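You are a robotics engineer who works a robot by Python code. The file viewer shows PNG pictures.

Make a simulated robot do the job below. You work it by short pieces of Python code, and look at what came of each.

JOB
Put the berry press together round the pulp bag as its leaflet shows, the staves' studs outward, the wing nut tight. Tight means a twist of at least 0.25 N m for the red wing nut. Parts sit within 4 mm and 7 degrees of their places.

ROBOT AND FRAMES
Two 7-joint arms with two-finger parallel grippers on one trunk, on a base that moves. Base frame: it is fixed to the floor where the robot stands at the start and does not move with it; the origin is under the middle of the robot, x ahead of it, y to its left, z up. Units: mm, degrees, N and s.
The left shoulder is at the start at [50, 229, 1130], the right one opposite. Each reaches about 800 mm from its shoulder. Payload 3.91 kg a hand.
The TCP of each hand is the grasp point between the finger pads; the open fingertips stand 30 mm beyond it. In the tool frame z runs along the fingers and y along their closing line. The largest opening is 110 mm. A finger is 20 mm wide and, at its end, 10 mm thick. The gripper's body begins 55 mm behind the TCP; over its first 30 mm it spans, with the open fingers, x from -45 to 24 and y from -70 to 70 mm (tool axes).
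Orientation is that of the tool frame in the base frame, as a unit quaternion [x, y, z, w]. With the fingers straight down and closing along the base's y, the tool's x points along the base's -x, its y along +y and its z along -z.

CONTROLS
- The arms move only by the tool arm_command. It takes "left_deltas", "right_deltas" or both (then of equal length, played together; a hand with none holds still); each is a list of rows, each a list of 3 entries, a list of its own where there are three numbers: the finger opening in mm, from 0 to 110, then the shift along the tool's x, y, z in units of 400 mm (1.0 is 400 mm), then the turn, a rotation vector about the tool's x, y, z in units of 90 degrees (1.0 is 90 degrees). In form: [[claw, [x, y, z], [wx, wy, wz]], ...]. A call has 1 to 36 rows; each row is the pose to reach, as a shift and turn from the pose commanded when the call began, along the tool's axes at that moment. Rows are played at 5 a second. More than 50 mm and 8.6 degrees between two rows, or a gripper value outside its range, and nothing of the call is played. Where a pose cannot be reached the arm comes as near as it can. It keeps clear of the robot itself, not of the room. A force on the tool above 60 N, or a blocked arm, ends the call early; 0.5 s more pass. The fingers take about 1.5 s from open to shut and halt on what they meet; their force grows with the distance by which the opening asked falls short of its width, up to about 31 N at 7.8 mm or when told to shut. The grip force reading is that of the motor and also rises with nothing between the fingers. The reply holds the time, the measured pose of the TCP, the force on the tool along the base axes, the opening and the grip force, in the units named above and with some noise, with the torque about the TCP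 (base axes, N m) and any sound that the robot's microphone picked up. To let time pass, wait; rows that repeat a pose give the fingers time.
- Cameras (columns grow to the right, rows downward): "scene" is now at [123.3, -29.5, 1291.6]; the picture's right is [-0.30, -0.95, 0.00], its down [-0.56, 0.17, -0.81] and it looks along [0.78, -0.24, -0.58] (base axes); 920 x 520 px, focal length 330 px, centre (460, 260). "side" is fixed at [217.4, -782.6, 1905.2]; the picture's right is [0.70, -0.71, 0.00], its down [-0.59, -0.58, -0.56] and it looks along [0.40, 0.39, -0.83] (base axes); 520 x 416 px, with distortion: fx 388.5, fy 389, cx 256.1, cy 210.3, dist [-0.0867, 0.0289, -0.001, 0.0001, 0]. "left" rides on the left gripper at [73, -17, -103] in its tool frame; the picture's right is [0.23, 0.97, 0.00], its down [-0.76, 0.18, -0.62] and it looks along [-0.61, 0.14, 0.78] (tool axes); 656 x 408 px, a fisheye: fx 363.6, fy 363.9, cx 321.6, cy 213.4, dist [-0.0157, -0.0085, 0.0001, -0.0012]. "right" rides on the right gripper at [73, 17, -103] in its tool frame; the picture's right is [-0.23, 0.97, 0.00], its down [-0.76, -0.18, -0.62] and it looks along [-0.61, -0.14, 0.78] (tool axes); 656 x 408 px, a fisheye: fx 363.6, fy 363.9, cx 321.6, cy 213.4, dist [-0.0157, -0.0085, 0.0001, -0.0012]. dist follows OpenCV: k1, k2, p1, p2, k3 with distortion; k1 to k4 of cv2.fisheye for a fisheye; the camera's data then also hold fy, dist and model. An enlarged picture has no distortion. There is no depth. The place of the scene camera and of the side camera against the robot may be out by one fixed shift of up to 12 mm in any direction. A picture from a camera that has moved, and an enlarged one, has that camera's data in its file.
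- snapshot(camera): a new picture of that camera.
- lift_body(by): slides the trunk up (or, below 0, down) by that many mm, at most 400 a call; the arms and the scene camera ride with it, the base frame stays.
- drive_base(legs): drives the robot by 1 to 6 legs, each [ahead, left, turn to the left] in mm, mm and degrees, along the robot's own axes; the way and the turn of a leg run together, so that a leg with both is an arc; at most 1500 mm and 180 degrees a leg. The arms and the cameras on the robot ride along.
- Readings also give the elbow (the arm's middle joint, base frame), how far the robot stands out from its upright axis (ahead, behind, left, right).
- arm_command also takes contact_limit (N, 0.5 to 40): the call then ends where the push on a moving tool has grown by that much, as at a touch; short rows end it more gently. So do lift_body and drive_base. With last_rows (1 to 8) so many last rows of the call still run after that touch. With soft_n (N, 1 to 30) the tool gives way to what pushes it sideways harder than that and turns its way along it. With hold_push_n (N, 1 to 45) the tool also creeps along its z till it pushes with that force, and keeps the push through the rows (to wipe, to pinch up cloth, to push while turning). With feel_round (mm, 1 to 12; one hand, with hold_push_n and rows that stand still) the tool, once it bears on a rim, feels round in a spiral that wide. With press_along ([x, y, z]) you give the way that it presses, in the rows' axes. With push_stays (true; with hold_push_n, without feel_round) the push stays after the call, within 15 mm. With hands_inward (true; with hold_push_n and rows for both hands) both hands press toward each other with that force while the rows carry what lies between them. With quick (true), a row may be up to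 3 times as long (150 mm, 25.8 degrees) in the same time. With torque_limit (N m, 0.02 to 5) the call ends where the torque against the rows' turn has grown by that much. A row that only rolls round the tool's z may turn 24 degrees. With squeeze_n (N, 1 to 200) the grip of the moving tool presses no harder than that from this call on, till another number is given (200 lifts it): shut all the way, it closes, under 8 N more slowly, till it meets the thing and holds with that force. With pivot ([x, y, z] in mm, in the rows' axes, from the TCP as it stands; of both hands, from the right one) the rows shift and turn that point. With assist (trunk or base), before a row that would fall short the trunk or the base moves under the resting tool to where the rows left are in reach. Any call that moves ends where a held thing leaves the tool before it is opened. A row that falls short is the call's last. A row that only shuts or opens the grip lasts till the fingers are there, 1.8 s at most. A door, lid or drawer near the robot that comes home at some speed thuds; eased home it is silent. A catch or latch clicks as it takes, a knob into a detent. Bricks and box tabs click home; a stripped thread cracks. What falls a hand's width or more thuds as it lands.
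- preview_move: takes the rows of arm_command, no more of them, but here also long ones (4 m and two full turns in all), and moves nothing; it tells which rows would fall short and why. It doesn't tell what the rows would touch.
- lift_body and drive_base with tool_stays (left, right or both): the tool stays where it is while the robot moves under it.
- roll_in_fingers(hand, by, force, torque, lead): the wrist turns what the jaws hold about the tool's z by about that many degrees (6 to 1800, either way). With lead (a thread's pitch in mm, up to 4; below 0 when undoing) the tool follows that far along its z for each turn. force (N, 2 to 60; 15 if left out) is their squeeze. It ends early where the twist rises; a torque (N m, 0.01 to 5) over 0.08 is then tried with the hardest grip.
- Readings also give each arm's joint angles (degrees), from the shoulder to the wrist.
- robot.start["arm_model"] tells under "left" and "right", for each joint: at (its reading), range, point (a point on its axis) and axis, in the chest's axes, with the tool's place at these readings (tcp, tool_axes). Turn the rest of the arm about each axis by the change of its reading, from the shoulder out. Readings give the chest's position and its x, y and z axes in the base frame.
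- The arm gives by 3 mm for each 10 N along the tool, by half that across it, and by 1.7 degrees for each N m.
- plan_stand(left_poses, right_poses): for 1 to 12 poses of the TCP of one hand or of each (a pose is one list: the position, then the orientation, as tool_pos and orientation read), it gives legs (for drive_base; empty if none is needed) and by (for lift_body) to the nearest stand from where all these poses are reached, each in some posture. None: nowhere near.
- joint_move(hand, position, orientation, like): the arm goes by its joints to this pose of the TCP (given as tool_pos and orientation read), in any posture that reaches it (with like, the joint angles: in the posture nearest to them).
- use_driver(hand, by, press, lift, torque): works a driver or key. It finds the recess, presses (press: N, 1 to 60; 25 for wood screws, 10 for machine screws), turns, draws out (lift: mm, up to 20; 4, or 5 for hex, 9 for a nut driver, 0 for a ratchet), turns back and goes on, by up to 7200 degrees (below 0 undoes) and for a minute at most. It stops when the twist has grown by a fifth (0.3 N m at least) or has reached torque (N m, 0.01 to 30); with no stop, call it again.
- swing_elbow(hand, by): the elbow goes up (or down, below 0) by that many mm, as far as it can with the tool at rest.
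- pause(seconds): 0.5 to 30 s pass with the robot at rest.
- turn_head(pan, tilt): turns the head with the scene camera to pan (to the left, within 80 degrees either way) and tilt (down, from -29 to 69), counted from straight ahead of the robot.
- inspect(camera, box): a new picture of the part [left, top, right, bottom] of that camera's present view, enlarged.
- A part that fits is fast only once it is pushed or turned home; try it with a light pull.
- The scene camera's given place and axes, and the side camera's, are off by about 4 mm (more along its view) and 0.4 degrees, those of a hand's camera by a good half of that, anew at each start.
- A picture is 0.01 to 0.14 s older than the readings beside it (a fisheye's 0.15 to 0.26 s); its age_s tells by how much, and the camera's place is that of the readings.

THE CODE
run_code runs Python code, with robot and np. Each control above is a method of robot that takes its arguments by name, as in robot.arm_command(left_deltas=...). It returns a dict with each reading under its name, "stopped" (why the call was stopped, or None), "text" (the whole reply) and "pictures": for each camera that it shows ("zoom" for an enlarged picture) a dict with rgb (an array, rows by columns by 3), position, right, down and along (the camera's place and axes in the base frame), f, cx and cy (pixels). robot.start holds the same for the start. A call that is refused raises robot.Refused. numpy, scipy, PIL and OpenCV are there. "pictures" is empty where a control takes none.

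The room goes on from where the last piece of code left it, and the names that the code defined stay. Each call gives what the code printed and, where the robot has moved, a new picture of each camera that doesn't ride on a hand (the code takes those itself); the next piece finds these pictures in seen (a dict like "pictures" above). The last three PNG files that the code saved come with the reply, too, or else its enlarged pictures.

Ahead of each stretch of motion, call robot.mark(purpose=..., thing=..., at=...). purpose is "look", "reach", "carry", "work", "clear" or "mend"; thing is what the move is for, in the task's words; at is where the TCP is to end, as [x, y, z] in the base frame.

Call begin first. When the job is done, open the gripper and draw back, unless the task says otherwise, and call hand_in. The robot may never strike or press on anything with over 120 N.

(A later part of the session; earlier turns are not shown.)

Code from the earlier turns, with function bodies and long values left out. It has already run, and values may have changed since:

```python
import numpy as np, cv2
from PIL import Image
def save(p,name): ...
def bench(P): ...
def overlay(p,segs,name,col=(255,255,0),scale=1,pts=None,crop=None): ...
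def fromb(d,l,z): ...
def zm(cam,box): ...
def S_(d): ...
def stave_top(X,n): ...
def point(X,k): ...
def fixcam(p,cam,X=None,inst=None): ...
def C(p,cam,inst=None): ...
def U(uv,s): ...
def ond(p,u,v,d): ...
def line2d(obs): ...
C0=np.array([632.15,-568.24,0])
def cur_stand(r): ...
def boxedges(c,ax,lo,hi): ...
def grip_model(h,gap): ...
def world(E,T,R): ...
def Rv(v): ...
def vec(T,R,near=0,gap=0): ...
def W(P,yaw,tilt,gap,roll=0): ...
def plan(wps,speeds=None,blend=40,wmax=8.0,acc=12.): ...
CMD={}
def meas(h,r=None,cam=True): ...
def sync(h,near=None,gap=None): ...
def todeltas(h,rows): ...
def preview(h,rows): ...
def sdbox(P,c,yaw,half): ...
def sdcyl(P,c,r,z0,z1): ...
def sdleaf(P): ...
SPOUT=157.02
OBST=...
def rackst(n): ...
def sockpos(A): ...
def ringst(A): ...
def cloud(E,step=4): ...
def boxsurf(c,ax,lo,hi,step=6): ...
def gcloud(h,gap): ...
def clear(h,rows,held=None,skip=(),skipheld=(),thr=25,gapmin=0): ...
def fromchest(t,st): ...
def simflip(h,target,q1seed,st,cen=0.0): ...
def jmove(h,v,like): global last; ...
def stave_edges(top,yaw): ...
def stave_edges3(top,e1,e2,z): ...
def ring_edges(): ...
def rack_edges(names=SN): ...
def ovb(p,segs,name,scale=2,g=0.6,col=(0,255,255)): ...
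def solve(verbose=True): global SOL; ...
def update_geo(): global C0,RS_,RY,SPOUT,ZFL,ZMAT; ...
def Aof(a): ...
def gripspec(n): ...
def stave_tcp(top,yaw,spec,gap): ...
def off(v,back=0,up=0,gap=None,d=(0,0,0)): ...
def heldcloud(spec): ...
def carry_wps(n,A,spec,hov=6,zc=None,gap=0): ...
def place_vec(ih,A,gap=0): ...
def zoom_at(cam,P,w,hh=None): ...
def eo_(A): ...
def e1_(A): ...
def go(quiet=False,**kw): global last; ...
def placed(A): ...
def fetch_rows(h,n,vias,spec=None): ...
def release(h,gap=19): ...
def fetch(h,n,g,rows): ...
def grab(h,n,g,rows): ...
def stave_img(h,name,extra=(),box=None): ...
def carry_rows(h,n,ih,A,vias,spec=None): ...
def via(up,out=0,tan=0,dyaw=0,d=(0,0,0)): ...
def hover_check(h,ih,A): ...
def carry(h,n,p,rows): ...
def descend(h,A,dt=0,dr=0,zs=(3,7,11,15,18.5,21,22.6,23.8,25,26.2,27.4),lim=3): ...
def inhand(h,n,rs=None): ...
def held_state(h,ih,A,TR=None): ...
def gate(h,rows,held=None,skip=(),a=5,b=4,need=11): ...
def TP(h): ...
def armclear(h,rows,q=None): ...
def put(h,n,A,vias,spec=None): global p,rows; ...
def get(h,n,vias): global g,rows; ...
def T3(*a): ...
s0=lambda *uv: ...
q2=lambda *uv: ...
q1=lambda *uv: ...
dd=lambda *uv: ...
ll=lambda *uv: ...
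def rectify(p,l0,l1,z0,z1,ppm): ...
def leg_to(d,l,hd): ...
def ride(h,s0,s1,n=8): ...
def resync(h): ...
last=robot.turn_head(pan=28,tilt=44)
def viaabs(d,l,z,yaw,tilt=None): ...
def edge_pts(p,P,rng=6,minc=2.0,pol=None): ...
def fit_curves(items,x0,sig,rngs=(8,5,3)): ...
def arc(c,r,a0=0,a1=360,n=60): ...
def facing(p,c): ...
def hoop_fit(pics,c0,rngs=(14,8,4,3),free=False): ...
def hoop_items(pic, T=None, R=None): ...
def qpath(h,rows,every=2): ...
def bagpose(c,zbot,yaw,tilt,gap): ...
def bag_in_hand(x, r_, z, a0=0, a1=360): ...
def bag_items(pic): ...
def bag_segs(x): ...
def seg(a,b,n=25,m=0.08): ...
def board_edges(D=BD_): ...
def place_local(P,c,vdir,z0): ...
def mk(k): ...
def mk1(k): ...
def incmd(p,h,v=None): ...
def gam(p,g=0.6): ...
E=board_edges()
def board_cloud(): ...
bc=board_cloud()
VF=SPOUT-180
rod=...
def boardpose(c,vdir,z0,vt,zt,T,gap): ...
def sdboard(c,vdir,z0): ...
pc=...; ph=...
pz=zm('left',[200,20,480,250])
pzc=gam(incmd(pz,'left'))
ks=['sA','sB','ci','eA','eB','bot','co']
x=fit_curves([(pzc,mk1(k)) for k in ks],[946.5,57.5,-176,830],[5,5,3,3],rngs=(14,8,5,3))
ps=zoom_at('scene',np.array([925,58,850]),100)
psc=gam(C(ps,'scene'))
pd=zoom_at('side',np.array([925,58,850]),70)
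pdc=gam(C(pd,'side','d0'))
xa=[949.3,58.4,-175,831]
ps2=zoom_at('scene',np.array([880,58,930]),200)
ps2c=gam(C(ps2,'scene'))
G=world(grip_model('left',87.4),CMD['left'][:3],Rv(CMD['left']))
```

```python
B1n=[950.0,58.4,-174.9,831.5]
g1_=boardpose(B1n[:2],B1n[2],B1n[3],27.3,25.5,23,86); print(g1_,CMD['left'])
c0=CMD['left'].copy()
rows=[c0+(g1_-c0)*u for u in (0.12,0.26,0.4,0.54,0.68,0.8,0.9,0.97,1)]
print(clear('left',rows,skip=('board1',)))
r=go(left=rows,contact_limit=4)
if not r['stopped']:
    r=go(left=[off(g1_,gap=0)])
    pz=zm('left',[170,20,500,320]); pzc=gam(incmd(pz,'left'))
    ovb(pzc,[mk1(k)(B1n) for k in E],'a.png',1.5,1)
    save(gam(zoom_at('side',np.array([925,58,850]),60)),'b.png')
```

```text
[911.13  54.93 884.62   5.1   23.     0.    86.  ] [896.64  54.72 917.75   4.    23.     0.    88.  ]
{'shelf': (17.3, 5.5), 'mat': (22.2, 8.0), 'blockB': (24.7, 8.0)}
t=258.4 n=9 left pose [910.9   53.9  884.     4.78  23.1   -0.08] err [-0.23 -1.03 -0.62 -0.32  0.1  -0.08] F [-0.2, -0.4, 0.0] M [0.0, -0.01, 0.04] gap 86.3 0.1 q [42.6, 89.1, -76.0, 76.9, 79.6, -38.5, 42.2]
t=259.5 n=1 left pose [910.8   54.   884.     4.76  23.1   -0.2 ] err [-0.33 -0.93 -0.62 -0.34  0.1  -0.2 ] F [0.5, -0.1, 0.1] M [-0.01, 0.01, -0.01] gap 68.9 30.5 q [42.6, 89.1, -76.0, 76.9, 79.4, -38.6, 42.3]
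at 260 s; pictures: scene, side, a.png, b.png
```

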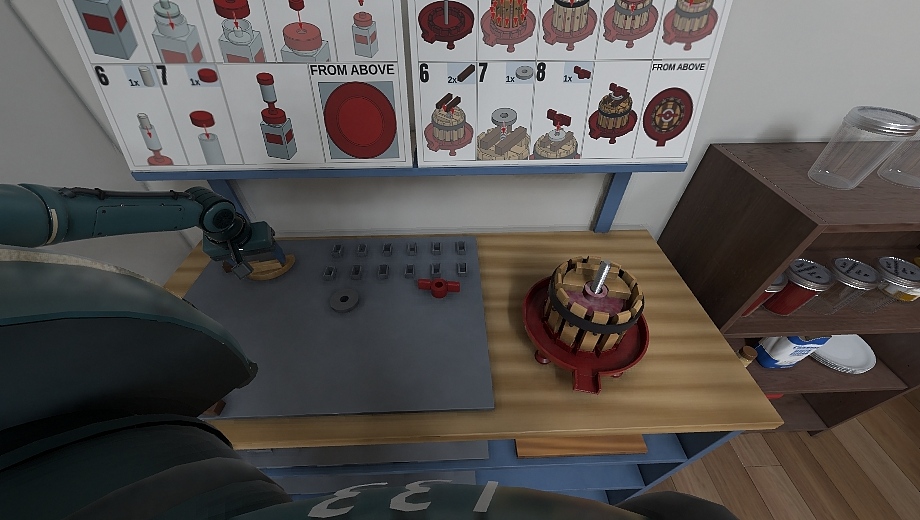

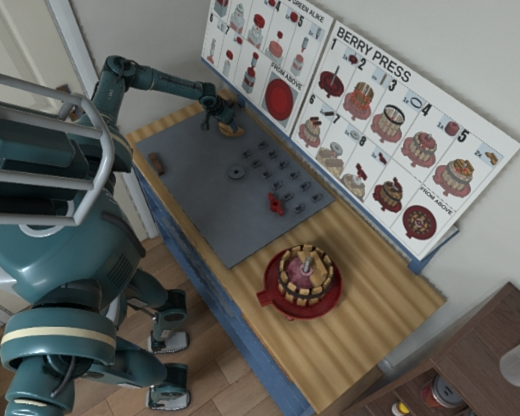

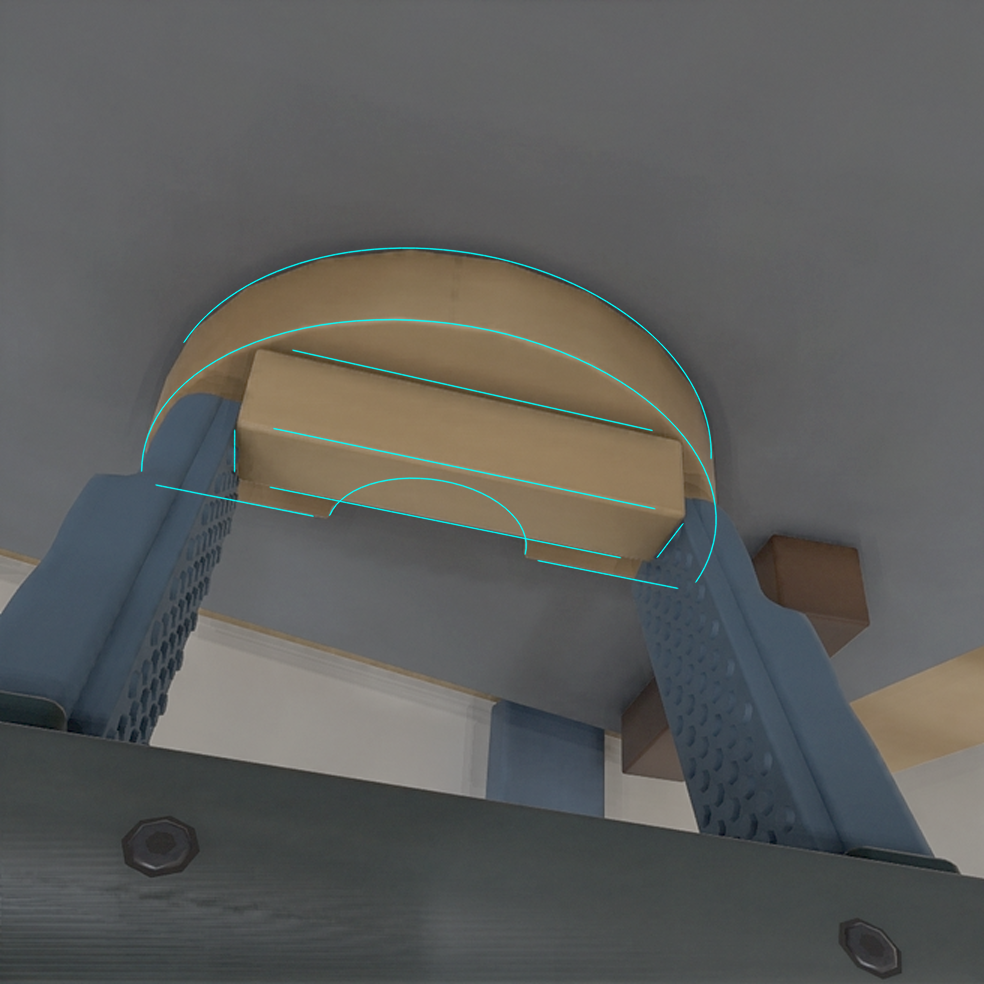

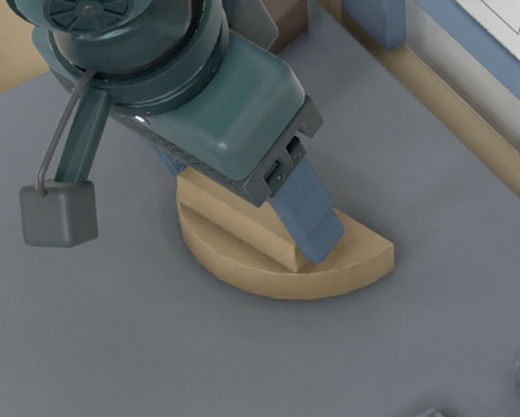

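```python
picBlkB=[gam(incmd(zm('left',[380,100,520,300]),'left')), gam(pc)]
xg=fit_curves([(pzc,mk1(k)) for k in ['ci','eA','eB','bot','co']],B1n,[2,2,2,1],rngs=(8,5,3))
g=CMD['left'].copy(); OBST.pop('board1',None)
B1g=[949.9,58.3,-174.9,831.5]
heldB=(place_local(bc,B1g[:2],B1g[2],B1g[3])-g[:3])@Rv(g); cB=(np.r_[B1g[:2],B1g[3]]-g[:3])@Rv(g)
p1=W([0,0,0],SPOUT-180,23,0); p1[:3]=np.r_[C0[:2],940.8]+e1_(SPOUT)*0.4-Rv(p1)@cB; print(p1,bench(p1[:3]))
rowsB=plan([off(g,gap=0),off(g,back=30,up=8,gap=0),W(fromb(800,130,965),0,23,0),W(fromb(650,-300,1050),-20,23,0),off(p1,up=55,d=e1_(SPOUT)*42),off(p1,up=41)],[18,30,45,32,14],blend=[15,50,70,18],acc=8)
qpath('left',rowsB,2); print(armclear('left',rowsB)); ok=gate('left',rowsB,heldB,need=11)
for dr in (9,7,5,3,0): print(dr,clear('left',[off(p1,up=dr,gap=69),off(p1,up=dr,gap=73)],heldB,thr=6))
```

```text
fit [ 951.45   58.82 -174.49  830.23] med res 0.43 n 116
[ 595.35 -552.17  993.92  -22.96   23.      0.      0.  ] [ 676.45 -449.17  993.92]
0 [889. 200. 890.] [ 5. 23.] [ 43.  90. -76.  78.  79. -39.  43.] dq 1.0 0.0
2 [876. 195. 921.] [ 5. 23.] [ 44.  95. -74.  85.  78. -42.  45.] dq 5.0 0.0
4 [836. 161. 945.] [ 2. 23.] [ 44. 102. -74. 100.  73. -44.  54.] dq 8.0 0.0
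6 [796. 111. 968.] [-1. 23.] [ 45. 106. -72. 115.  66. -49.  63.] dq 7.0 0.0
8 [765.  31. 985.] [-5. 23.] [ 46. 101. -67. 127.  60. -61.  73.] dq 7.0 0.0
10 [ 737.  -52. 1001.] [-8. 23.] [ 49.  89. -62. 134.  57. -77.  81.] dq 9.0 0.0
12 [ 708. -135. 1017.] [-12.  23.] [ 53.  70. -60. 136.  56. -95.  88.] dq 10.0 0.0
14 [ 679. -217. 1034.] [-16.  23.] [  60.   50.  -63.  133.   54. -108.   93.] dq 10.0 0.0
16 [ 655. -296. 1046.] [-19.  23.] [  66.   34.  -67.  125.   54. -113.   97.] dq 8.0 0.0
18 [ 643. -365. 1049.] [-21.  23.] [  70.   21.  -71.  113.   53. -112.   97.] dq 6.0 0.0
20 [ 637. -424. 1049.] [-23.  23.] [  74.   12.  -74.  101.   52. -108.   95.] dq 6.0 0.0
22 [ 659. -445. 1041.] [-23.  23.] [  75.   10.  -76.   94.   52. -104.   91.] dq 2.0 0.0
24 [ 676. -449. 1035.] [-23.  23.] [  75.   11.  -77.   91.   52. -101.   89.] dq 1.0 0.0
({'shelf': (19, 0)}, 2, array([  75.,   11.,  -77.,   91.,   52., -101.,   89.]), array([ 673., -143., 1160.]))
gate True 25 {'shelf': (16.7, 0.0), 'held:mat': (6.2, 0.0), 'held:blockB': (16.6, 0.5), 'held:r-173': (11.8, 24.0), 'held:r-53': (11.8, 24.0), 'held:r-83': (11.7, 24.0), 'held:r-113': (11.7, 24.0), 'held:r-143': (11.7, 24.0), 'held:rod': (12.0, 24.0), 'held:r157': (11.8, 24.0), 'held:r-23': (11.8, 24.0), 'rod': (10.9, 24.0), 'held:hoopset': (24.8, 24.0)} mid {'held:r-173': (25.2, 15.0), 'held:r-143': (25.2, 15.0), 'held:r-113': (25.2, 15.0), 'held:r-83': (25.2, 15.0), 'held:r-53': (26.5, 15.0)} every row is in reach
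9 {'r-173': (1.5, 1.0), 'r-53': (1.6, 1.0), 'held:r157': (4.1, 0.0), 'held:r-23': (4.1, 0.0), 'held:r-173': (3.9, 0.0), 'held:r-53': (3.9, 0.0), 'held:r-83': (3.8, 1.0), 'held:r-113': (3.8, 1.0), 'held:r-143': (3.8, 1.0), 'held:bagset': (2.0, 0.0), 'held:boardF': (3.8, 1.0)}
7 {'r-173': (1.3, 1.0), 'r-53': (1.5, 1.0), 'held:r157': (4.1, 0.0), 'held:r-23': (4.1, 0.0), 'held:r-173': (3.9, 0.0), 'held:r-53': (3.9, 0.0), 'held:r-83': (3.8, 1.0), 'held:r-113': (3.8, 1.0), 'held:r-143': (3.8, 1.0), 'held:bagset': (2.0, 0.0), 'held:boardF': (3.8, 1.0)}
5 {'r-173': (0.8, 1.0), 'r-53': (0.9, 1.0), 'held:r157': (4.1, 0.0), 'held:r-23': (4.1, 0.0), 'held:r-173': (3.9, 0.0), 'held:r-53': (3.9, 0.0), 'held:r-83': (3.8, 1.0), 'held:r-113': (3.8, 1.0), 'held:r-143': (3.8, 1.0), 'held:bagset': (2.0, 0.0), 'held:boardF': (3.8, 1.0)}
3 {'r-173': (0.5, 1.0), 'r-53': (0.7, 1.0), 'held:r157': (4.1, 0.0), 'held:r-23': (4.1, 0.0), 'held:r-173': (3.9, 0.0), 'held:r-53': (3.9, 0.0), 'held:r-83': (3.8, 1.0), 'held:r-113': (3.8, 1.0), 'held:r-143': (3.8, 1.0), 'held:bagset': (2.0, 0.0), 'held:boardF': (3.8, 1.0)}
0 {'r-173': (0.5, 1.0), 'r-53': (0.6, 1.0), 'held:r157': (4.1, 0.0), 'held:r-23': (4.1, 0.0), 'held:r-173': (3.9, 0.0), 'held:r-53': (3.9, 0.0), 'held:r-83': (3.8, 1.0), 'held:r-113': (3.8, 1.0), 'held:r-143': (3.8, 1.0), 'held:bagset': (0.5, 0.0), 'held:boardF': (3.8, 1.0)}
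at 260 s; pictures: scene, side, 428_zoom.png
```

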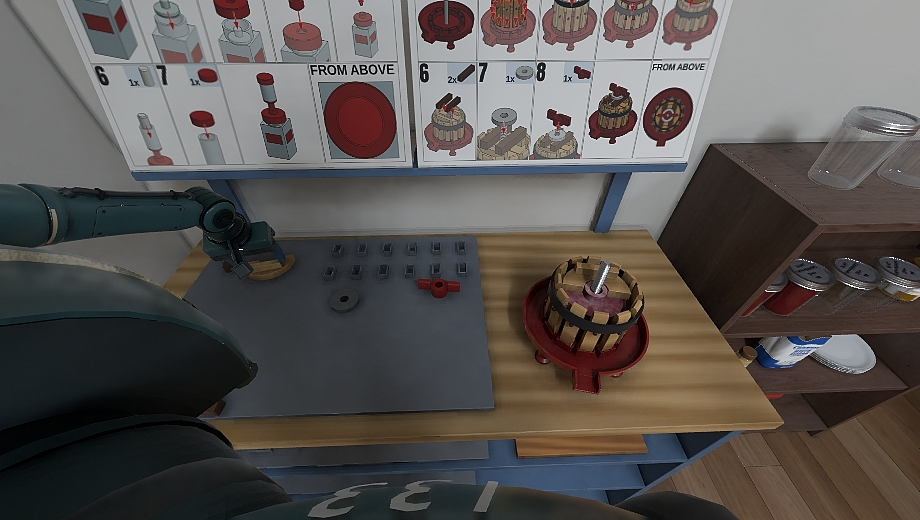

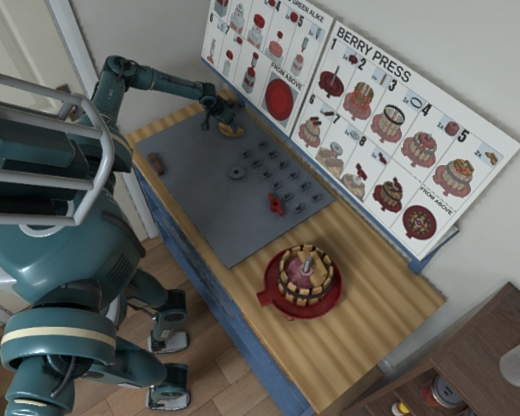

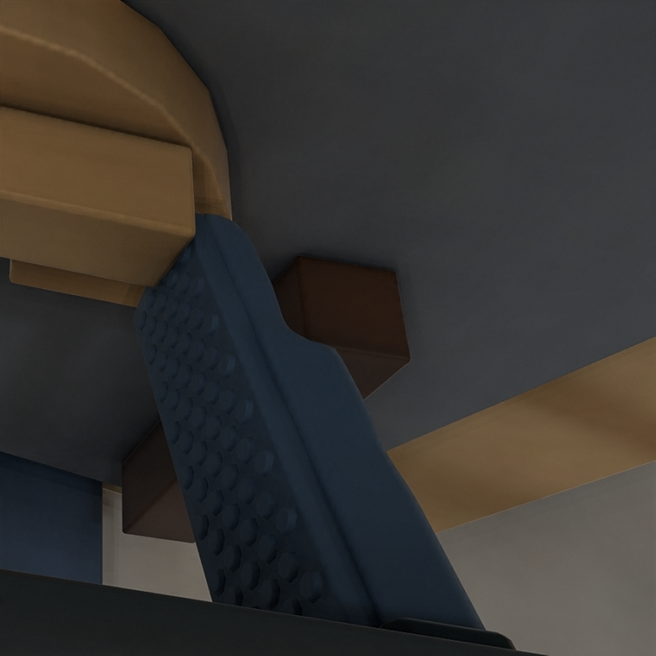

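```python
rowsB=plan([off(g,gap=0),off(g,back=30,up=8,gap=0),W(fromb(815,120,960),0,23,0),W(fromb(690,-270,1038),-19,24,0),off(p1,up=54,d=e1_(SPOUT)*40),off(p1,up=41)],[18,30,42,32,14],blend=[15,50,70,18],acc=8)
qpath('left',rowsB,2); ac=armclear('left',rowsB); print(ac); ok=gate('left',rowsB,heldB,need=11)
if ok and ac[1]>=4:
    robot.mark(purpose='carry',thing='second half board',at=p1[:3].round(1).tolist())
    r=go(left=list(rowsB)+[rowsB[-1]])
    pz=zm('left',[130,0,530,320]); pzc=gam(incmd(pz,'left'),0.8)
    cc=CMD['left'][:3]+Rv(CMD['left'])@cB
    ovb(pzc,rod+[place_local(E[k],cc,SPOUT,cc[2]) for k in ('ci','co','eA','eB','bot')],'a.png',1.5,1)
    pz2=zoom_at('side',np.r_[C0[:2],975],70); save(gam(pz2,0.8),'b.png')
```

```text
0 [889. 200. 890.] [ 5. 23.] [ 43.  90. -76.  78.  79. -39.  43.] dq 1.0 0.0
2 [877. 194. 920.] [ 5. 23.] [ 44.  95. -74.  85.  78. -42.  45.] dq 4.0 0.0
4 [844. 155. 942.] [ 2. 23.] [ 44. 100. -73.  99.  72. -45.  54.] dq 7.0 0.0
6 [811. 102. 962.] [-1. 23.] [ 45. 102. -71. 112.  66. -51.  63.] dq 6.0 0.0
8 [785.  28. 978.] [-4. 23.] [ 47.  98. -67. 122.  60. -61.  71.] dq 6.0 0.0
10 [761. -48. 994.] [-8. 23.] [ 49.  87. -63. 129.  57. -75.  78.] dq 7.0 0.0
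12 [ 737. -125. 1009.] [-12.  24.] [ 54.  72. -61. 132.  55. -90.  83.] dq 8.0 0.0
14 [ 712. -201. 1024.] [-16.  24.] [  59.   56.  -63.  130.   53. -101.   88.] dq 8.0 0.0
16 [ 689. -272. 1036.] [-19.  24.] [  64.   40.  -66.  124.   52. -108.   91.] dq 7.0 0.0
18 [ 670. -335. 1042.] [-21.  24.] [  68.   28.  -70.  116.   52. -110.   94.] dq 6.0 0.0
20 [ 652. -395. 1045.] [-22.  23.] [  72.   17.  -73.  106.   52. -109.   95.] dq 5.0 0.0
22 [ 647. -441. 1045.] [-23.  23.] [  74.   10.  -75.   96.   52. -106.   93.] dq 5.0 0.0
24 [ 671. -448. 1037.] [-23.  23.] [  75.   11.  -76.   92.   52. -102.   89.] dq 2.0 0.0
({'shelf': (19, 0)}, 5, array([  75.,   11.,  -76.,   91.,   52., -101.,   89.]), array([ 672., -143., 1159.]))
gate True 26 {'shelf': (16.7, 0.0), 'held:mat': (6.0, 0.0), 'held:blockB': (16.6, 1.0), 'held:r-173': (11.8, 25.0), 'held:r-143': (11.7, 25.0), 'held:r-113': (11.7, 25.0), 'held:r-83': (11.7, 25.0), 'held:r-53': (11.8, 25.0), 'held:rod': (12.0, 25.0), 'held:r157': (11.8, 25.0), 'held:r-23': (11.8, 25.0), 'rod': (10.9, 25.0), 'held:hoopset': (24.8, 25.0)} mid {'held:r157': (26.4, 12.5), 'held:r-173': (18.3, 13.0), 'held:r-143': (19.0, 13.5), 'held:r-113': (20.7, 14.5), 'held:rod': (29.2, 14.5), 'held:r-83': (22.3, 15.5), 'held:r-53': (25.0, 16.0)} every row is in reach
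t=265.2 n=27 left pose [ 595.   -551.7  1035.    -22.73   23.31    0.02] err [-0.35  0.47  0.08  0.23  0.31  0.02] F [-0.4, 0.0, -1.3] M [0.02, 0.01, 0.02] gap 68.9 30.9 q [80.6, 11.7, -82.7, 91.2, 57.5, -97.1, 92.5]
at 265 s; pictures: scene, side, a.png, b.png
```

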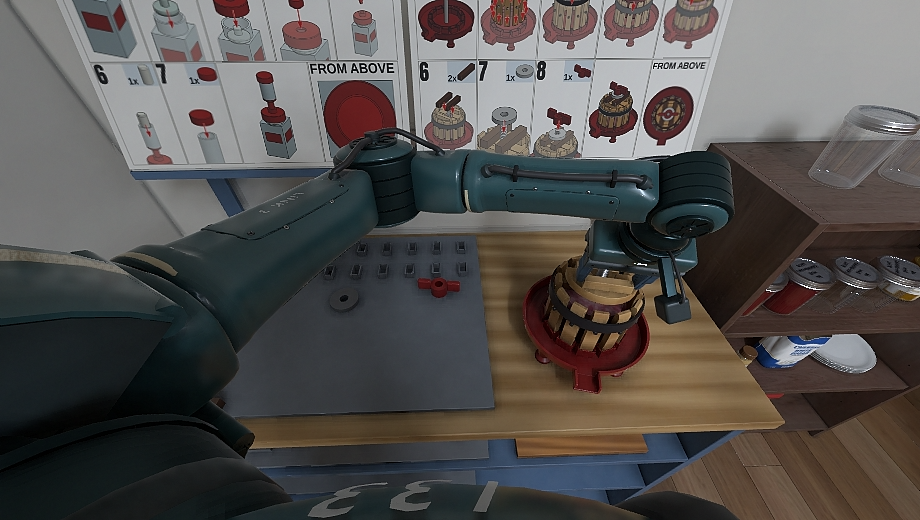

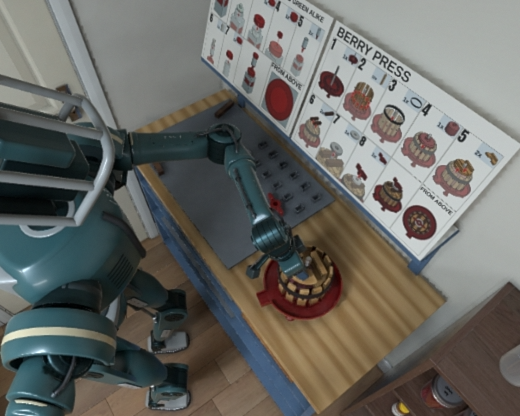

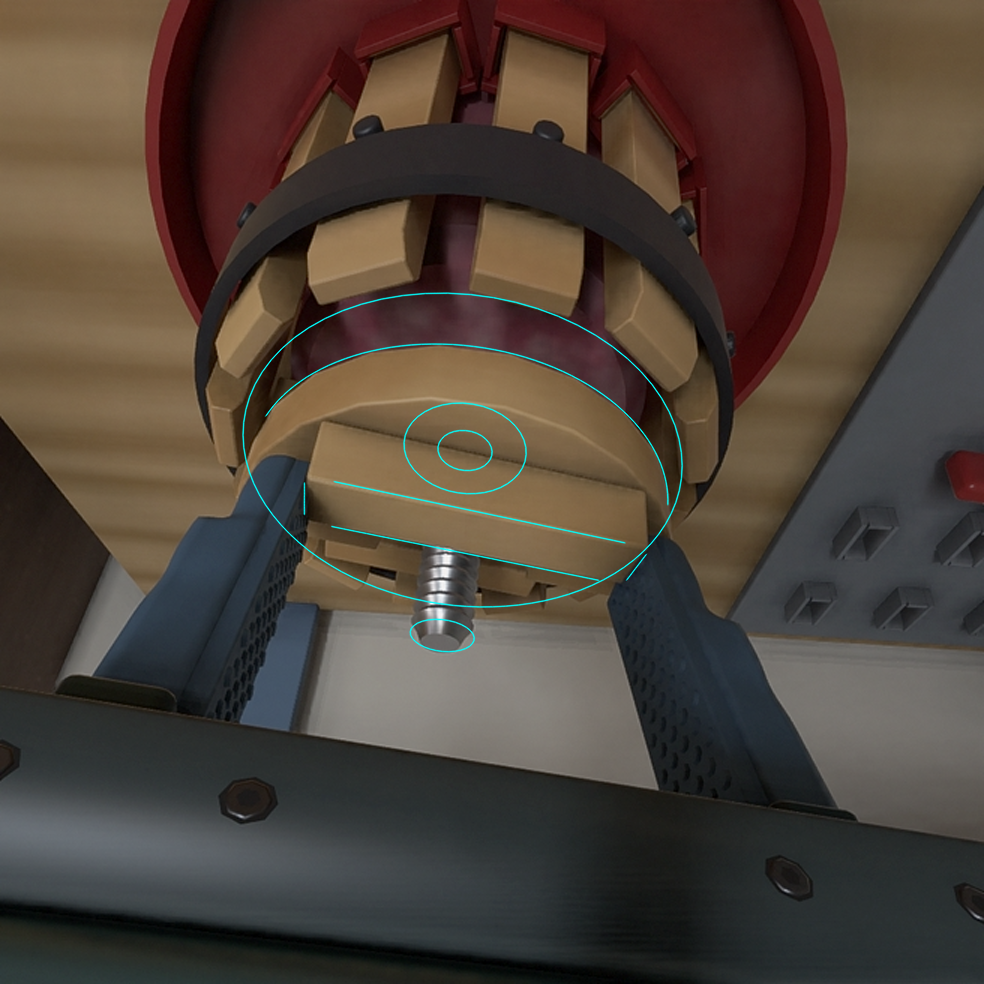

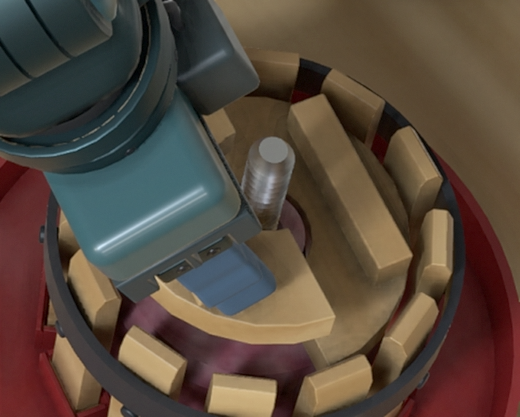

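```python
rows=[off(p1,up=u) for u in (37,32,27,22,17,12,8,5,2.5,1,-0.3,-1.5)]
r=go(left=rows,contact_limit=3)
print(CMD['left'],p1)
pz=zm('left',[130,0,530,320]); pzc=gam(incmd(pz,'left'),0.8)
cc=CMD['left'][:3]+Rv(CMD['left'])@cB
ovb(pzc,[place_local(E[k],cc,SPOUT,cc[2]) for k in ('ci','co','eA','eB')],'a.png',1.5,1)
pz2=zoom_at('side',np.r_[C0[:2],975],70); save(gam(pz2,0.8),'b.png')
```

```text
t=268.3 n=12 left pose [ 594.   -551.6   995.1   -22.73   23.31    0.02] err [-1.35  0.57 -0.01  0.23  0.31  0.02] F [0.1, 0.8, 0.0] M [0.02, 0.01, 0.01] gap 68.9 30.3 q [77.0, 11.5, -86.0, 89.8, 54.0, -93.0, 93.5]
  >> ["stopped in row 12 (left hand): the force on the tool changed by as much as was asked; the commanded pose now lies on the row's line, as far along as the tool got"]
[ 595.35 -552.17  995.11  -22.96   23.      0.      0.  ] [ 595.35 -552.17  993.92  -22.96   23.      0.      0.  ]
at 268 s; pictures: scene, side, a.png, b.png
```

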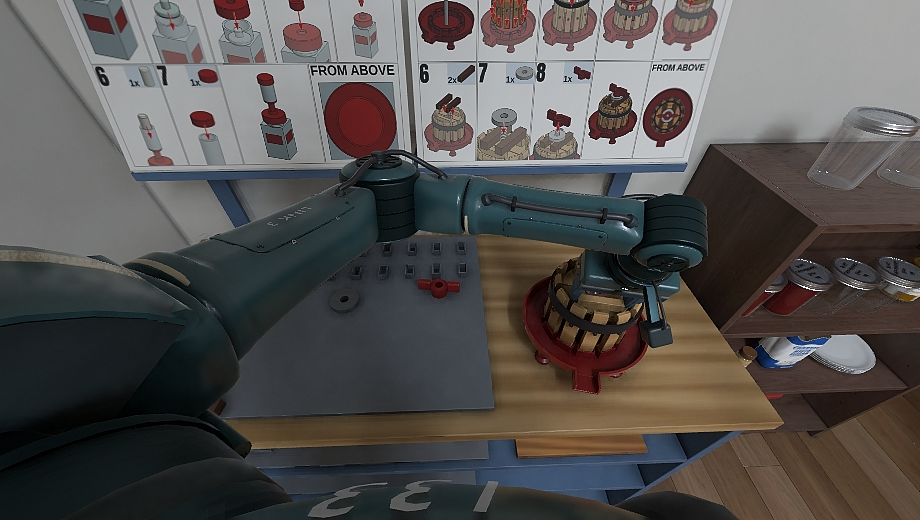

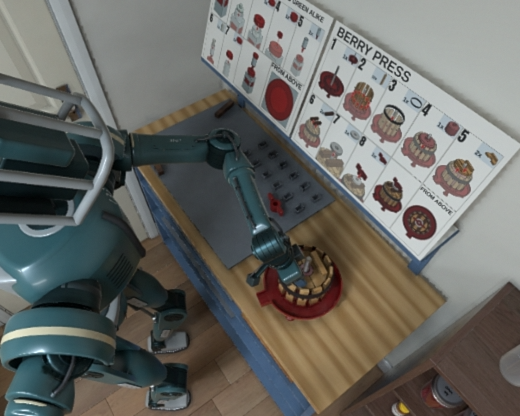

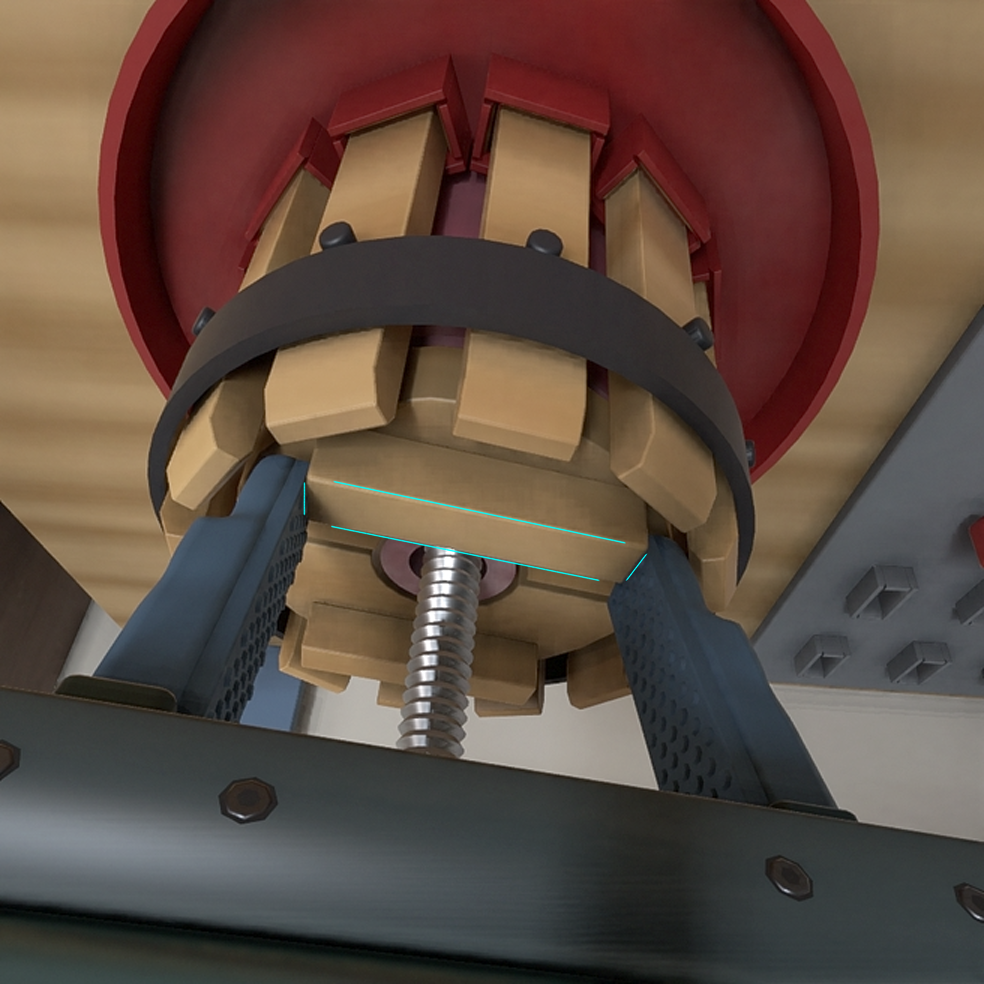

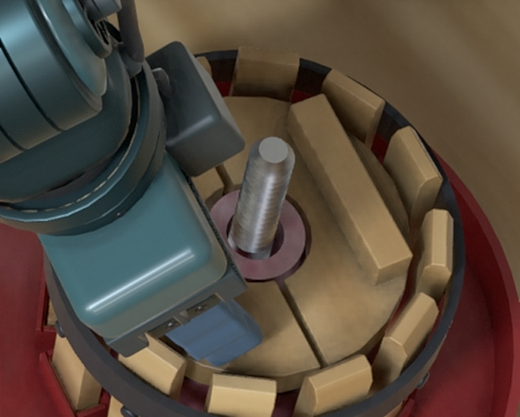

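```python
def blk_edges(x,L=100,w=20,hh=20):
    a=e1_(x[2]); b=np.array([-a[1],a[0],0]); c=np.array([x[0],x[1],x[3]]); Z=np.array([0,0,1.])
    P=lambda i,j,k: c+i*a*L/2+j*b*w/2+k*Z*hh
    d={}
    for j,n in ((1,'L'),(-1,'R')):
        d['t'+n]=seg(P(-1,j,1),P(1,j,1),30,.04); d['b'+n]=seg(P(-1,j,0),P(1,j,0),30,.04)
        d['vn'+n]=seg(P(-1,j,0),P(-1,j,1),10,.15); d['vf'+n]=seg(P(1,j,0),P(1,j,1),10,.15)
    for i,n in ((-1,'n'),(1,'f')):
        d['t'+n]=seg(P(i,-1,1),P(i,1,1),10,.15); d['b'+n]=seg(P(i,-1,0),P(i,1,0),10,.15)
    return d
xB=[984.8,146.8,8.0,831.2]
ovb(picBlkB[0],list(blk_edges(xB).values()),'a.png',1.3,1)
pd=zoom_at('side',np.array([984,146,840]),50); pdc=gam(C(pd,'side','d0'))
ovb(pdc,list(blk_edges(xB).values()),'b.png',1.5,1)
pl=zm('scene',[420,60,480,165]); save(pl,'c.png')
```

```text
at 268 s; pictures: a.png, b.png, c.png
```

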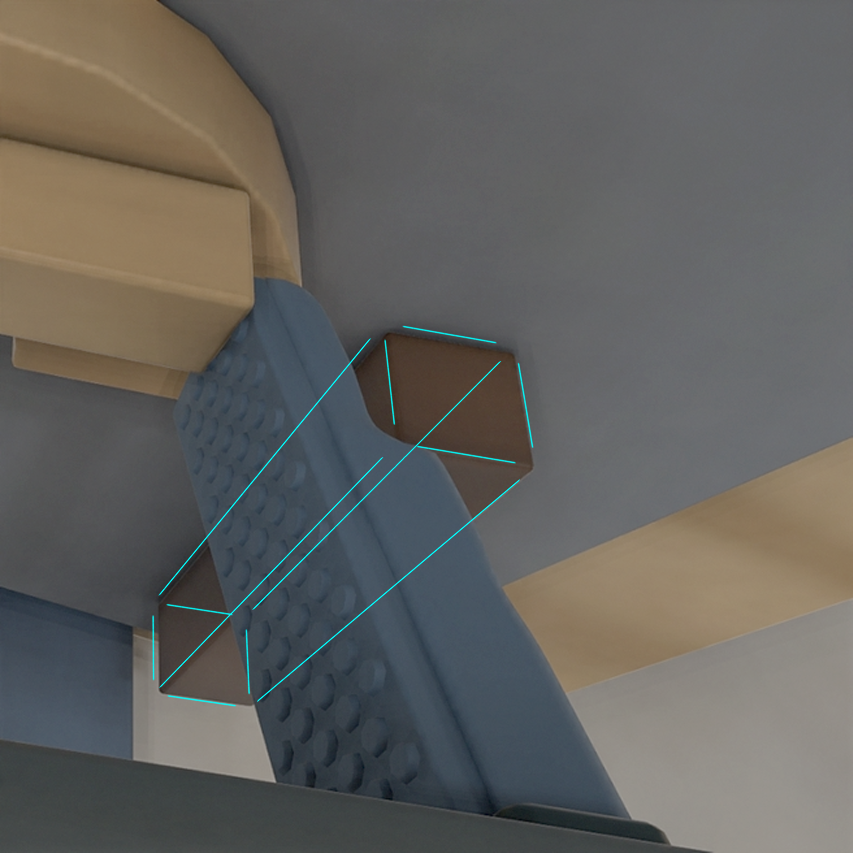

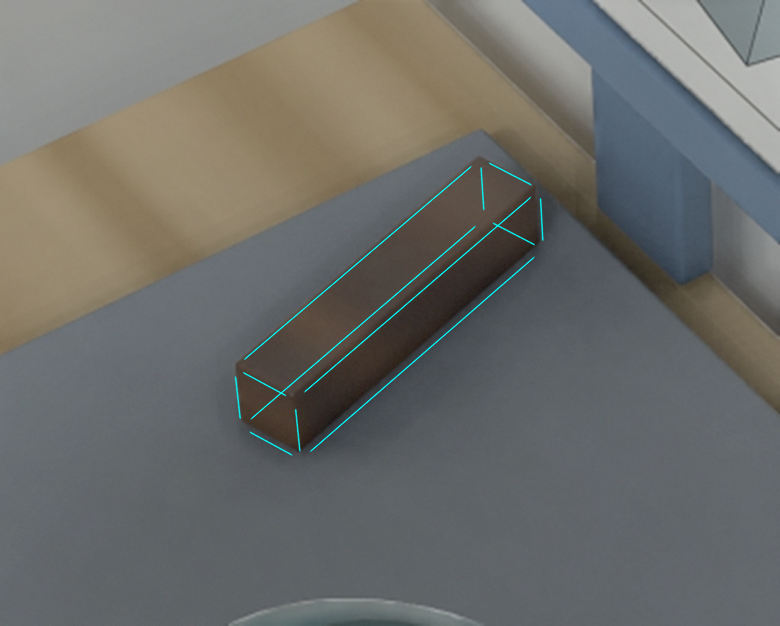

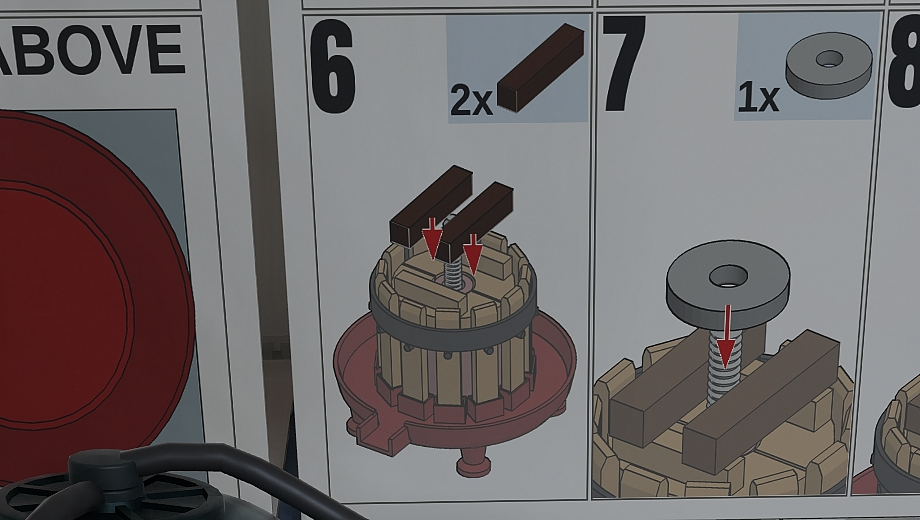

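```python
OBST['boardN']=sdboard(C0[:2]+e1_(SPOUT)[:2]*0.5,SPOUT,940.8)
def blkpose(x,s,zt,T,gap):
    w=W(np.array([x[0],x[1],x[3]+zt])+e1_(x[2])*s,x[2],T,gap); w[:3]-=30*Rv(w)[:,2]; return w
xB=[985.0,146.9,8.0,831.5]
gB=blkpose(xB,-23,9.5,38,40); print(gB,bench(gB[:3]))
s=off(CMD['left'],gap=72.4)
rows1=plan([s,off(s,up=18),off(s,up=40,d=e1_(SPOUT)*6),W(fromb(700,-290,1035),-17,26,60),W(fromb(800,190,965),3,36,42),off(gB,back=75,up=8),off(gB,back=24,up=8)],[10,20,35,42,32,16],blend=[8,18,60,70,25],acc=8)
qpath('left',rows1,2); ac=armclear('left',list(rows1)+[gB]); print(ac)
print(clear('left',rows1[:5],thr=10)); print(clear('left',[rows1[-1],gB],skip=('blockB',),thr=60))
ok=gate('left',rows1[1:],need=9)
```

```text
[943.93 141.13 864.64   8.    38.     0.    40.  ] [908.92 291.18 864.64]
0 [ 676. -449. 1001.] [-23.  23.] [ 78.  12. -86.  90.  55. -93.  93.] dq 1.0 0.0
2 [ 672. -447. 1030.] [-23.  23.] [ 80.  12. -84.  92.  58. -96.  94.] dq 2.0 0.0
4 [ 682. -389. 1035.] [-21.  24.] [ 81.  22. -84. 104.  58. -98.  97.] dq 7.0 0.0
6 [ 694. -320. 1035.] [-18.  25.] [ 80.  35. -84. 116.  58. -98. 100.] dq 6.0 0.0
8 [ 710. -244. 1028.] [-15.  27.] [ 79.  49. -85. 126.  55. -96.  99.] dq 8.0 0.0
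10 [ 726. -163. 1017.] [-12.  29.] [ 76.  66. -87. 133.  51. -90.  96.] dq 8.0 0.0
12 [ 743.  -82. 1005.] [-8. 30.] [ 73.  83. -88. 136.  47. -80.  90.] dq 8.0 0.0
14 [760.  -1. 993.] [-5. 32.] [ 70.  97. -90. 134.  44. -67.  84.] dq 7.0 0.0
16 [777.  80. 981.] [-2. 34.] [ 68. 108. -93. 127.  44. -54.  78.] dq 7.0 0.0
18 [795. 159. 969.] [ 2. 35.] [ 66. 112. -96. 117.  46. -42.  72.] dq 6.0 0.0
20 [824. 222. 953.] [ 5. 37.] [ 64. 110. -98. 104.  50. -33.  67.] dq 7.0 0.0
22 [859. 269. 933.] [ 7. 38.] [  62.  104. -100.   89.   57.  -25.   62.] dq 8.0 0.0
24 [883. 283. 907.] [ 8. 38.] [  60.   97. -102.   78.   62.  -20.   59.] dq 4.0 0.0
26 [895. 287. 892.] [ 8. 38.] [  59.   94. -102.   73.   66.  -18.   57.] dq 2.0 0.0
({}, 8, array([  57.,   87., -105.,   64.,   73.,  -13.,   52.]), array([ 572.,  227., 1212.]))
{'r-173': (1.8, 0.0), 'r-53': (1.9, 0.0), 'r-83': (9.3, 0.0), 'r-143': (9.2, 0.0), 'boardN': (0.9, 0.0)}
{'shelf': (53.0, 0.5), 'mat': (3.9, 1.0)}
gate True 26 {'r157': (24.0, 0.0), 'r-23': (24.1, 0.0), 'r-173': (10.1, 0.0), 'r-53': (10.2, 0.0), 'r-83': (13.7, 0.0), 'r-143': (13.8, 0.0), 'hoopset': (23.7, 0.0), 'boardN': (8.0, 0.0), 'rod': (17.2, 2.5), 'blockB': (14.9, 25.0)} mid {} every row is in reach
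at 268 s; pictures: scene, side
```

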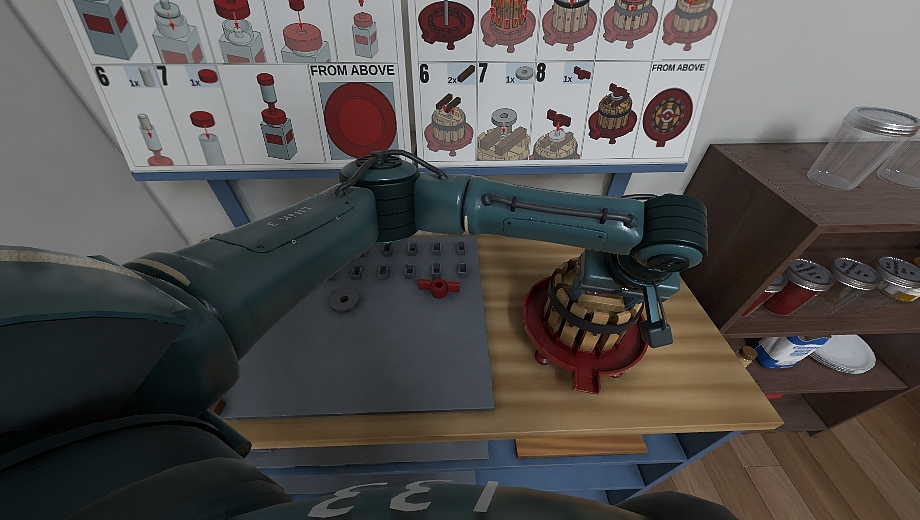

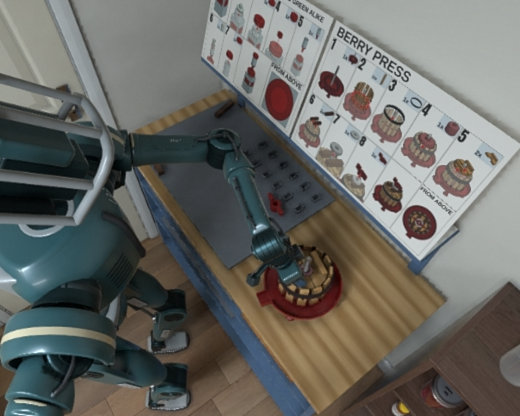

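```python
gB=blkpose(xB,-23,9.0,32,40)
rows1=plan([s,off(s,up=18),off(s,up=40,d=e1_(SPOUT)*6),W(fromb(712,-290,1032),-17,25,60),W(fromb(812,180,960),3,30,42),off(gB,back=72,up=4),off(gB,back=24,up=5)],[10,20,35,42,30,15],blend=[8,18,60,70,25],acc=8)
ac=armclear('left',list(rows1)+[gB]); print(ac); print(clear('left',[rows1[-1],gB],skip=('blockB',),thr=60))
ok=gate('left',rows1[1:],need=9)
if ok:
    robot.mark(purpose='clear',thing='second half board',at=off(s,up=18)[:3].round(1).tolist())
    release('left',72.4); print(last['left_finger_gap'],last['left_force'])
    save(gam(zm('left',[130,0,530,320]),0.8),'c.png')
    robot.mark(purpose='reach',thing='block',at=gB[:3].round(1).tolist())
    r=go(left=list(rows1)+[rows1[-1]])
    pz=zm('left',[170,20,500,320]); pzc=gam(incmd(pz,'left'))
    ovb(pzc,list(blk_edges(xB,hh=19.5).values()),'a.png',1.3,1)
    pz=zoom_at('scene',np.r_[C0[:2],960],130)
    ovb(C(pz,'scene'),[place_local(E[k],np.r_[C0[:2],0],vd,940.8) for k in ('sA','sB','notch','ci','co','eA','eB') for vd in (VF,SPOUT)],'b.png',1,0.8)
```

```text
({'shelf': (33, 28)}, 13, array([  58.,   86., -103.,   59.,   97.,  -21.,   27.]), array([ 579.,  223., 1208.]))
{'shelf': (31.4, 0.0), 'mat': (4.3, 1.0)}
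gate True 27 {'r157': (23.4, 0.0), 'r-23': (23.5, 0.0), 'r-173': (9.4, 0.0), 'r-53': (9.4, 0.0), 'r-83': (13.2, 0.0), 'r-143': (13.2, 0.0), 'hoopset': (22.9, 0.0), 'boardN': (7.2, 0.0), 'rod': (14.5, 2.5), 'blockB': (14.0, 26.0)} mid {} every row is in reach
72.2 [0.0, 1.0, 0.5]
t=275.1 n=29 left pose [933.8  140.4  891.3    7.69  32.21   0.19] err [-0.09  0.68  0.01 -0.31  0.21  0.19] F [-0.2, 0.0, 1.2] M [-0.03, 0.06, -0.03] gap 39.9 0.1 q [57.1, 91.5, -98.1, 67.4, 87.3, -23.5, 34.6]
at 275 s; pictures: scene, side, c.png, a.png, b.png
```

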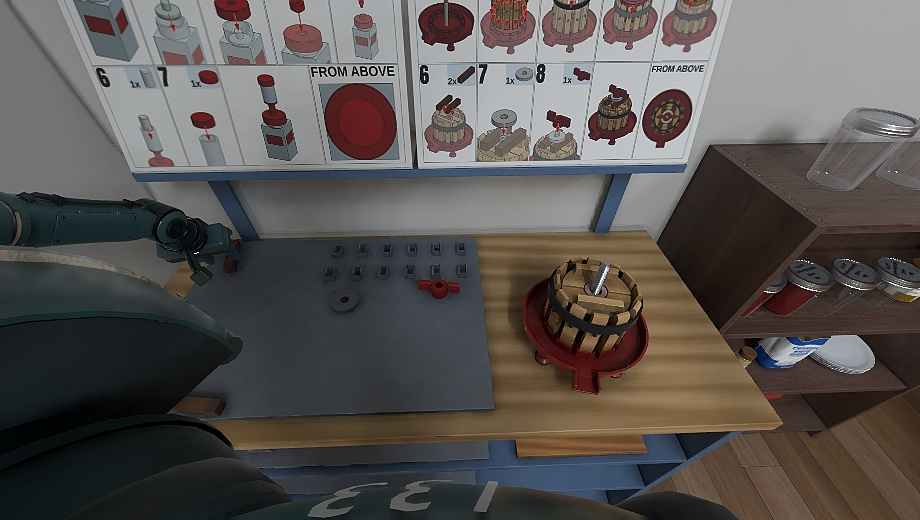

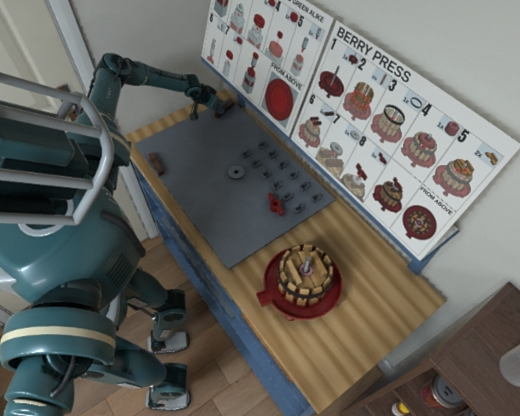

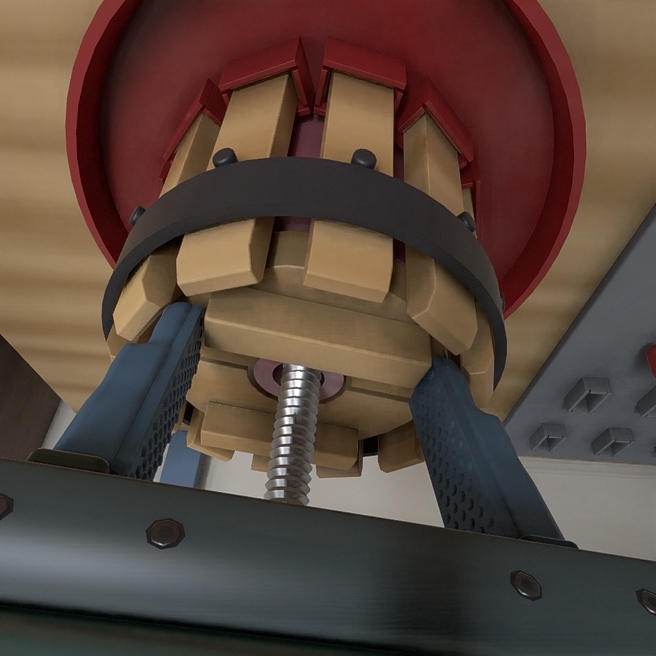

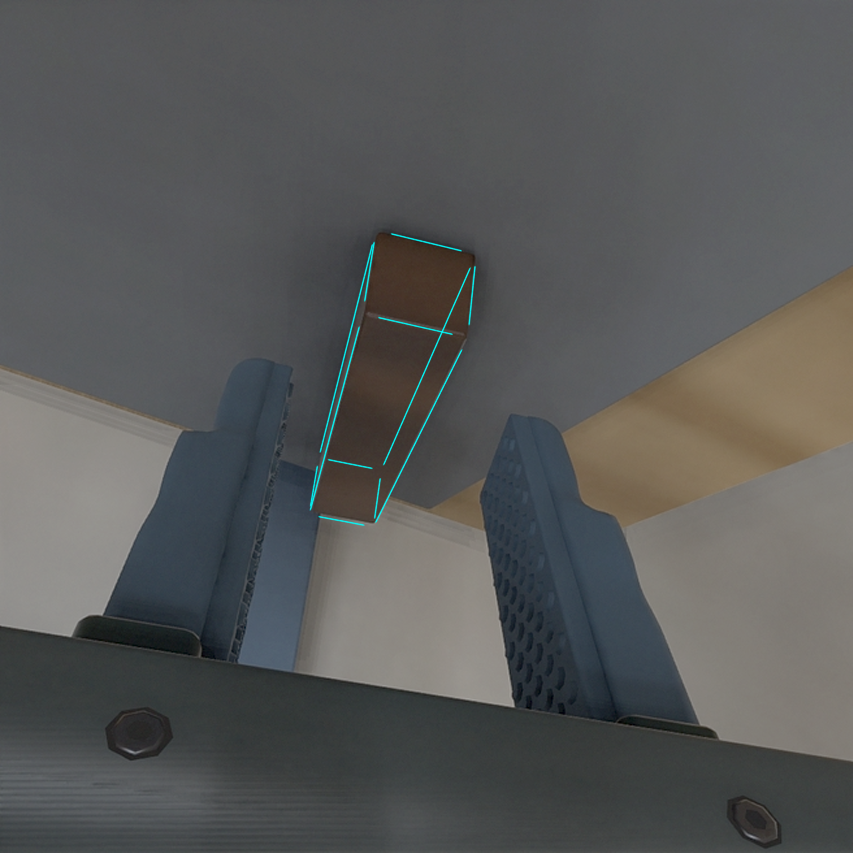

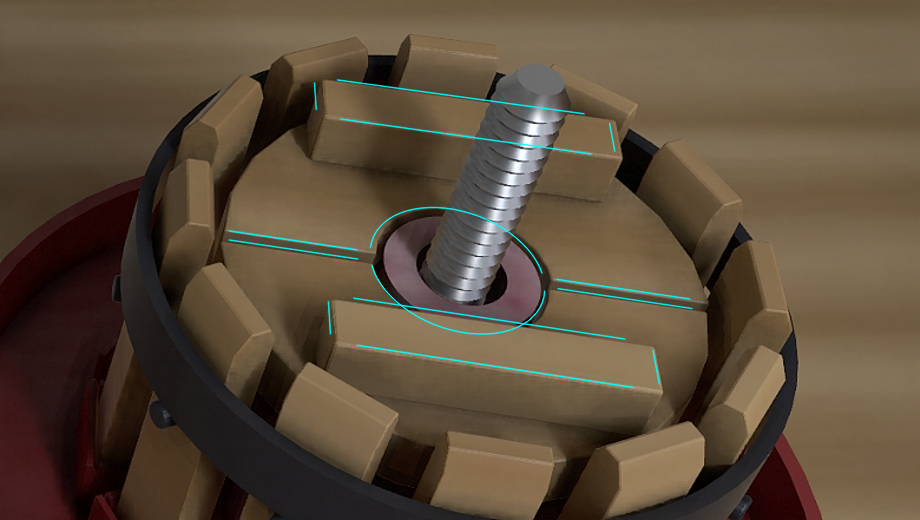

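```python
c0=CMD['left'].copy()
rows=[c0+(gB-c0)*u for u in (0.15,0.32,0.5,0.67,0.82,0.94,1)]
r=go(left=rows,contact_limit=4)
if not r['stopped']:
    r=go(left=[off(gB,gap=0)])
    pz=zm('left',[170,20,500,320]); pzc=gam(incmd(pz,'left'))
    ovb(pzc,list(blk_edges(xB,hh=19.5).values()),'a.png',1.3,1)
    pd=zoom_at('side',np.array([974,146,850]),50); pdc=gam(C(pd,'side','d0'))
    ovb(pdc,list(blk_edges(xB,hh=19.5).values())+world(grip_model('left',19),gB[:3],Rv(gB))[36:-4],'b.png',1.5,1)
```

```text
t=276.9 n=7 left pose [947.7  141.1  866.3    7.69  32.21   0.19] err [ 1.22 -0.39  0.36 -0.31  0.21  0.19] F [0.8, -0.1, 0.5] M [0.0, -0.02, -0.03] gap 39.9 0.0 q [54.4, 85.7, -99.3, 59.1, 96.4, -20.5, 27.5]
t=277.7 n=1 left pose [947.1  141.8  864.4    7.69  32.21   0.19] err [ 0.62  0.31 -1.54 -0.31  0.21  0.19] F [-0.6, -0.6, 0.4] M [-0.03, -0.02, -0.01] gap 18.6 30.5 q [54.3, 85.7, -99.2, 59.0, 96.6, -20.5, 27.2]
at 278 s; pictures: scene, side, a.png, b.png
```

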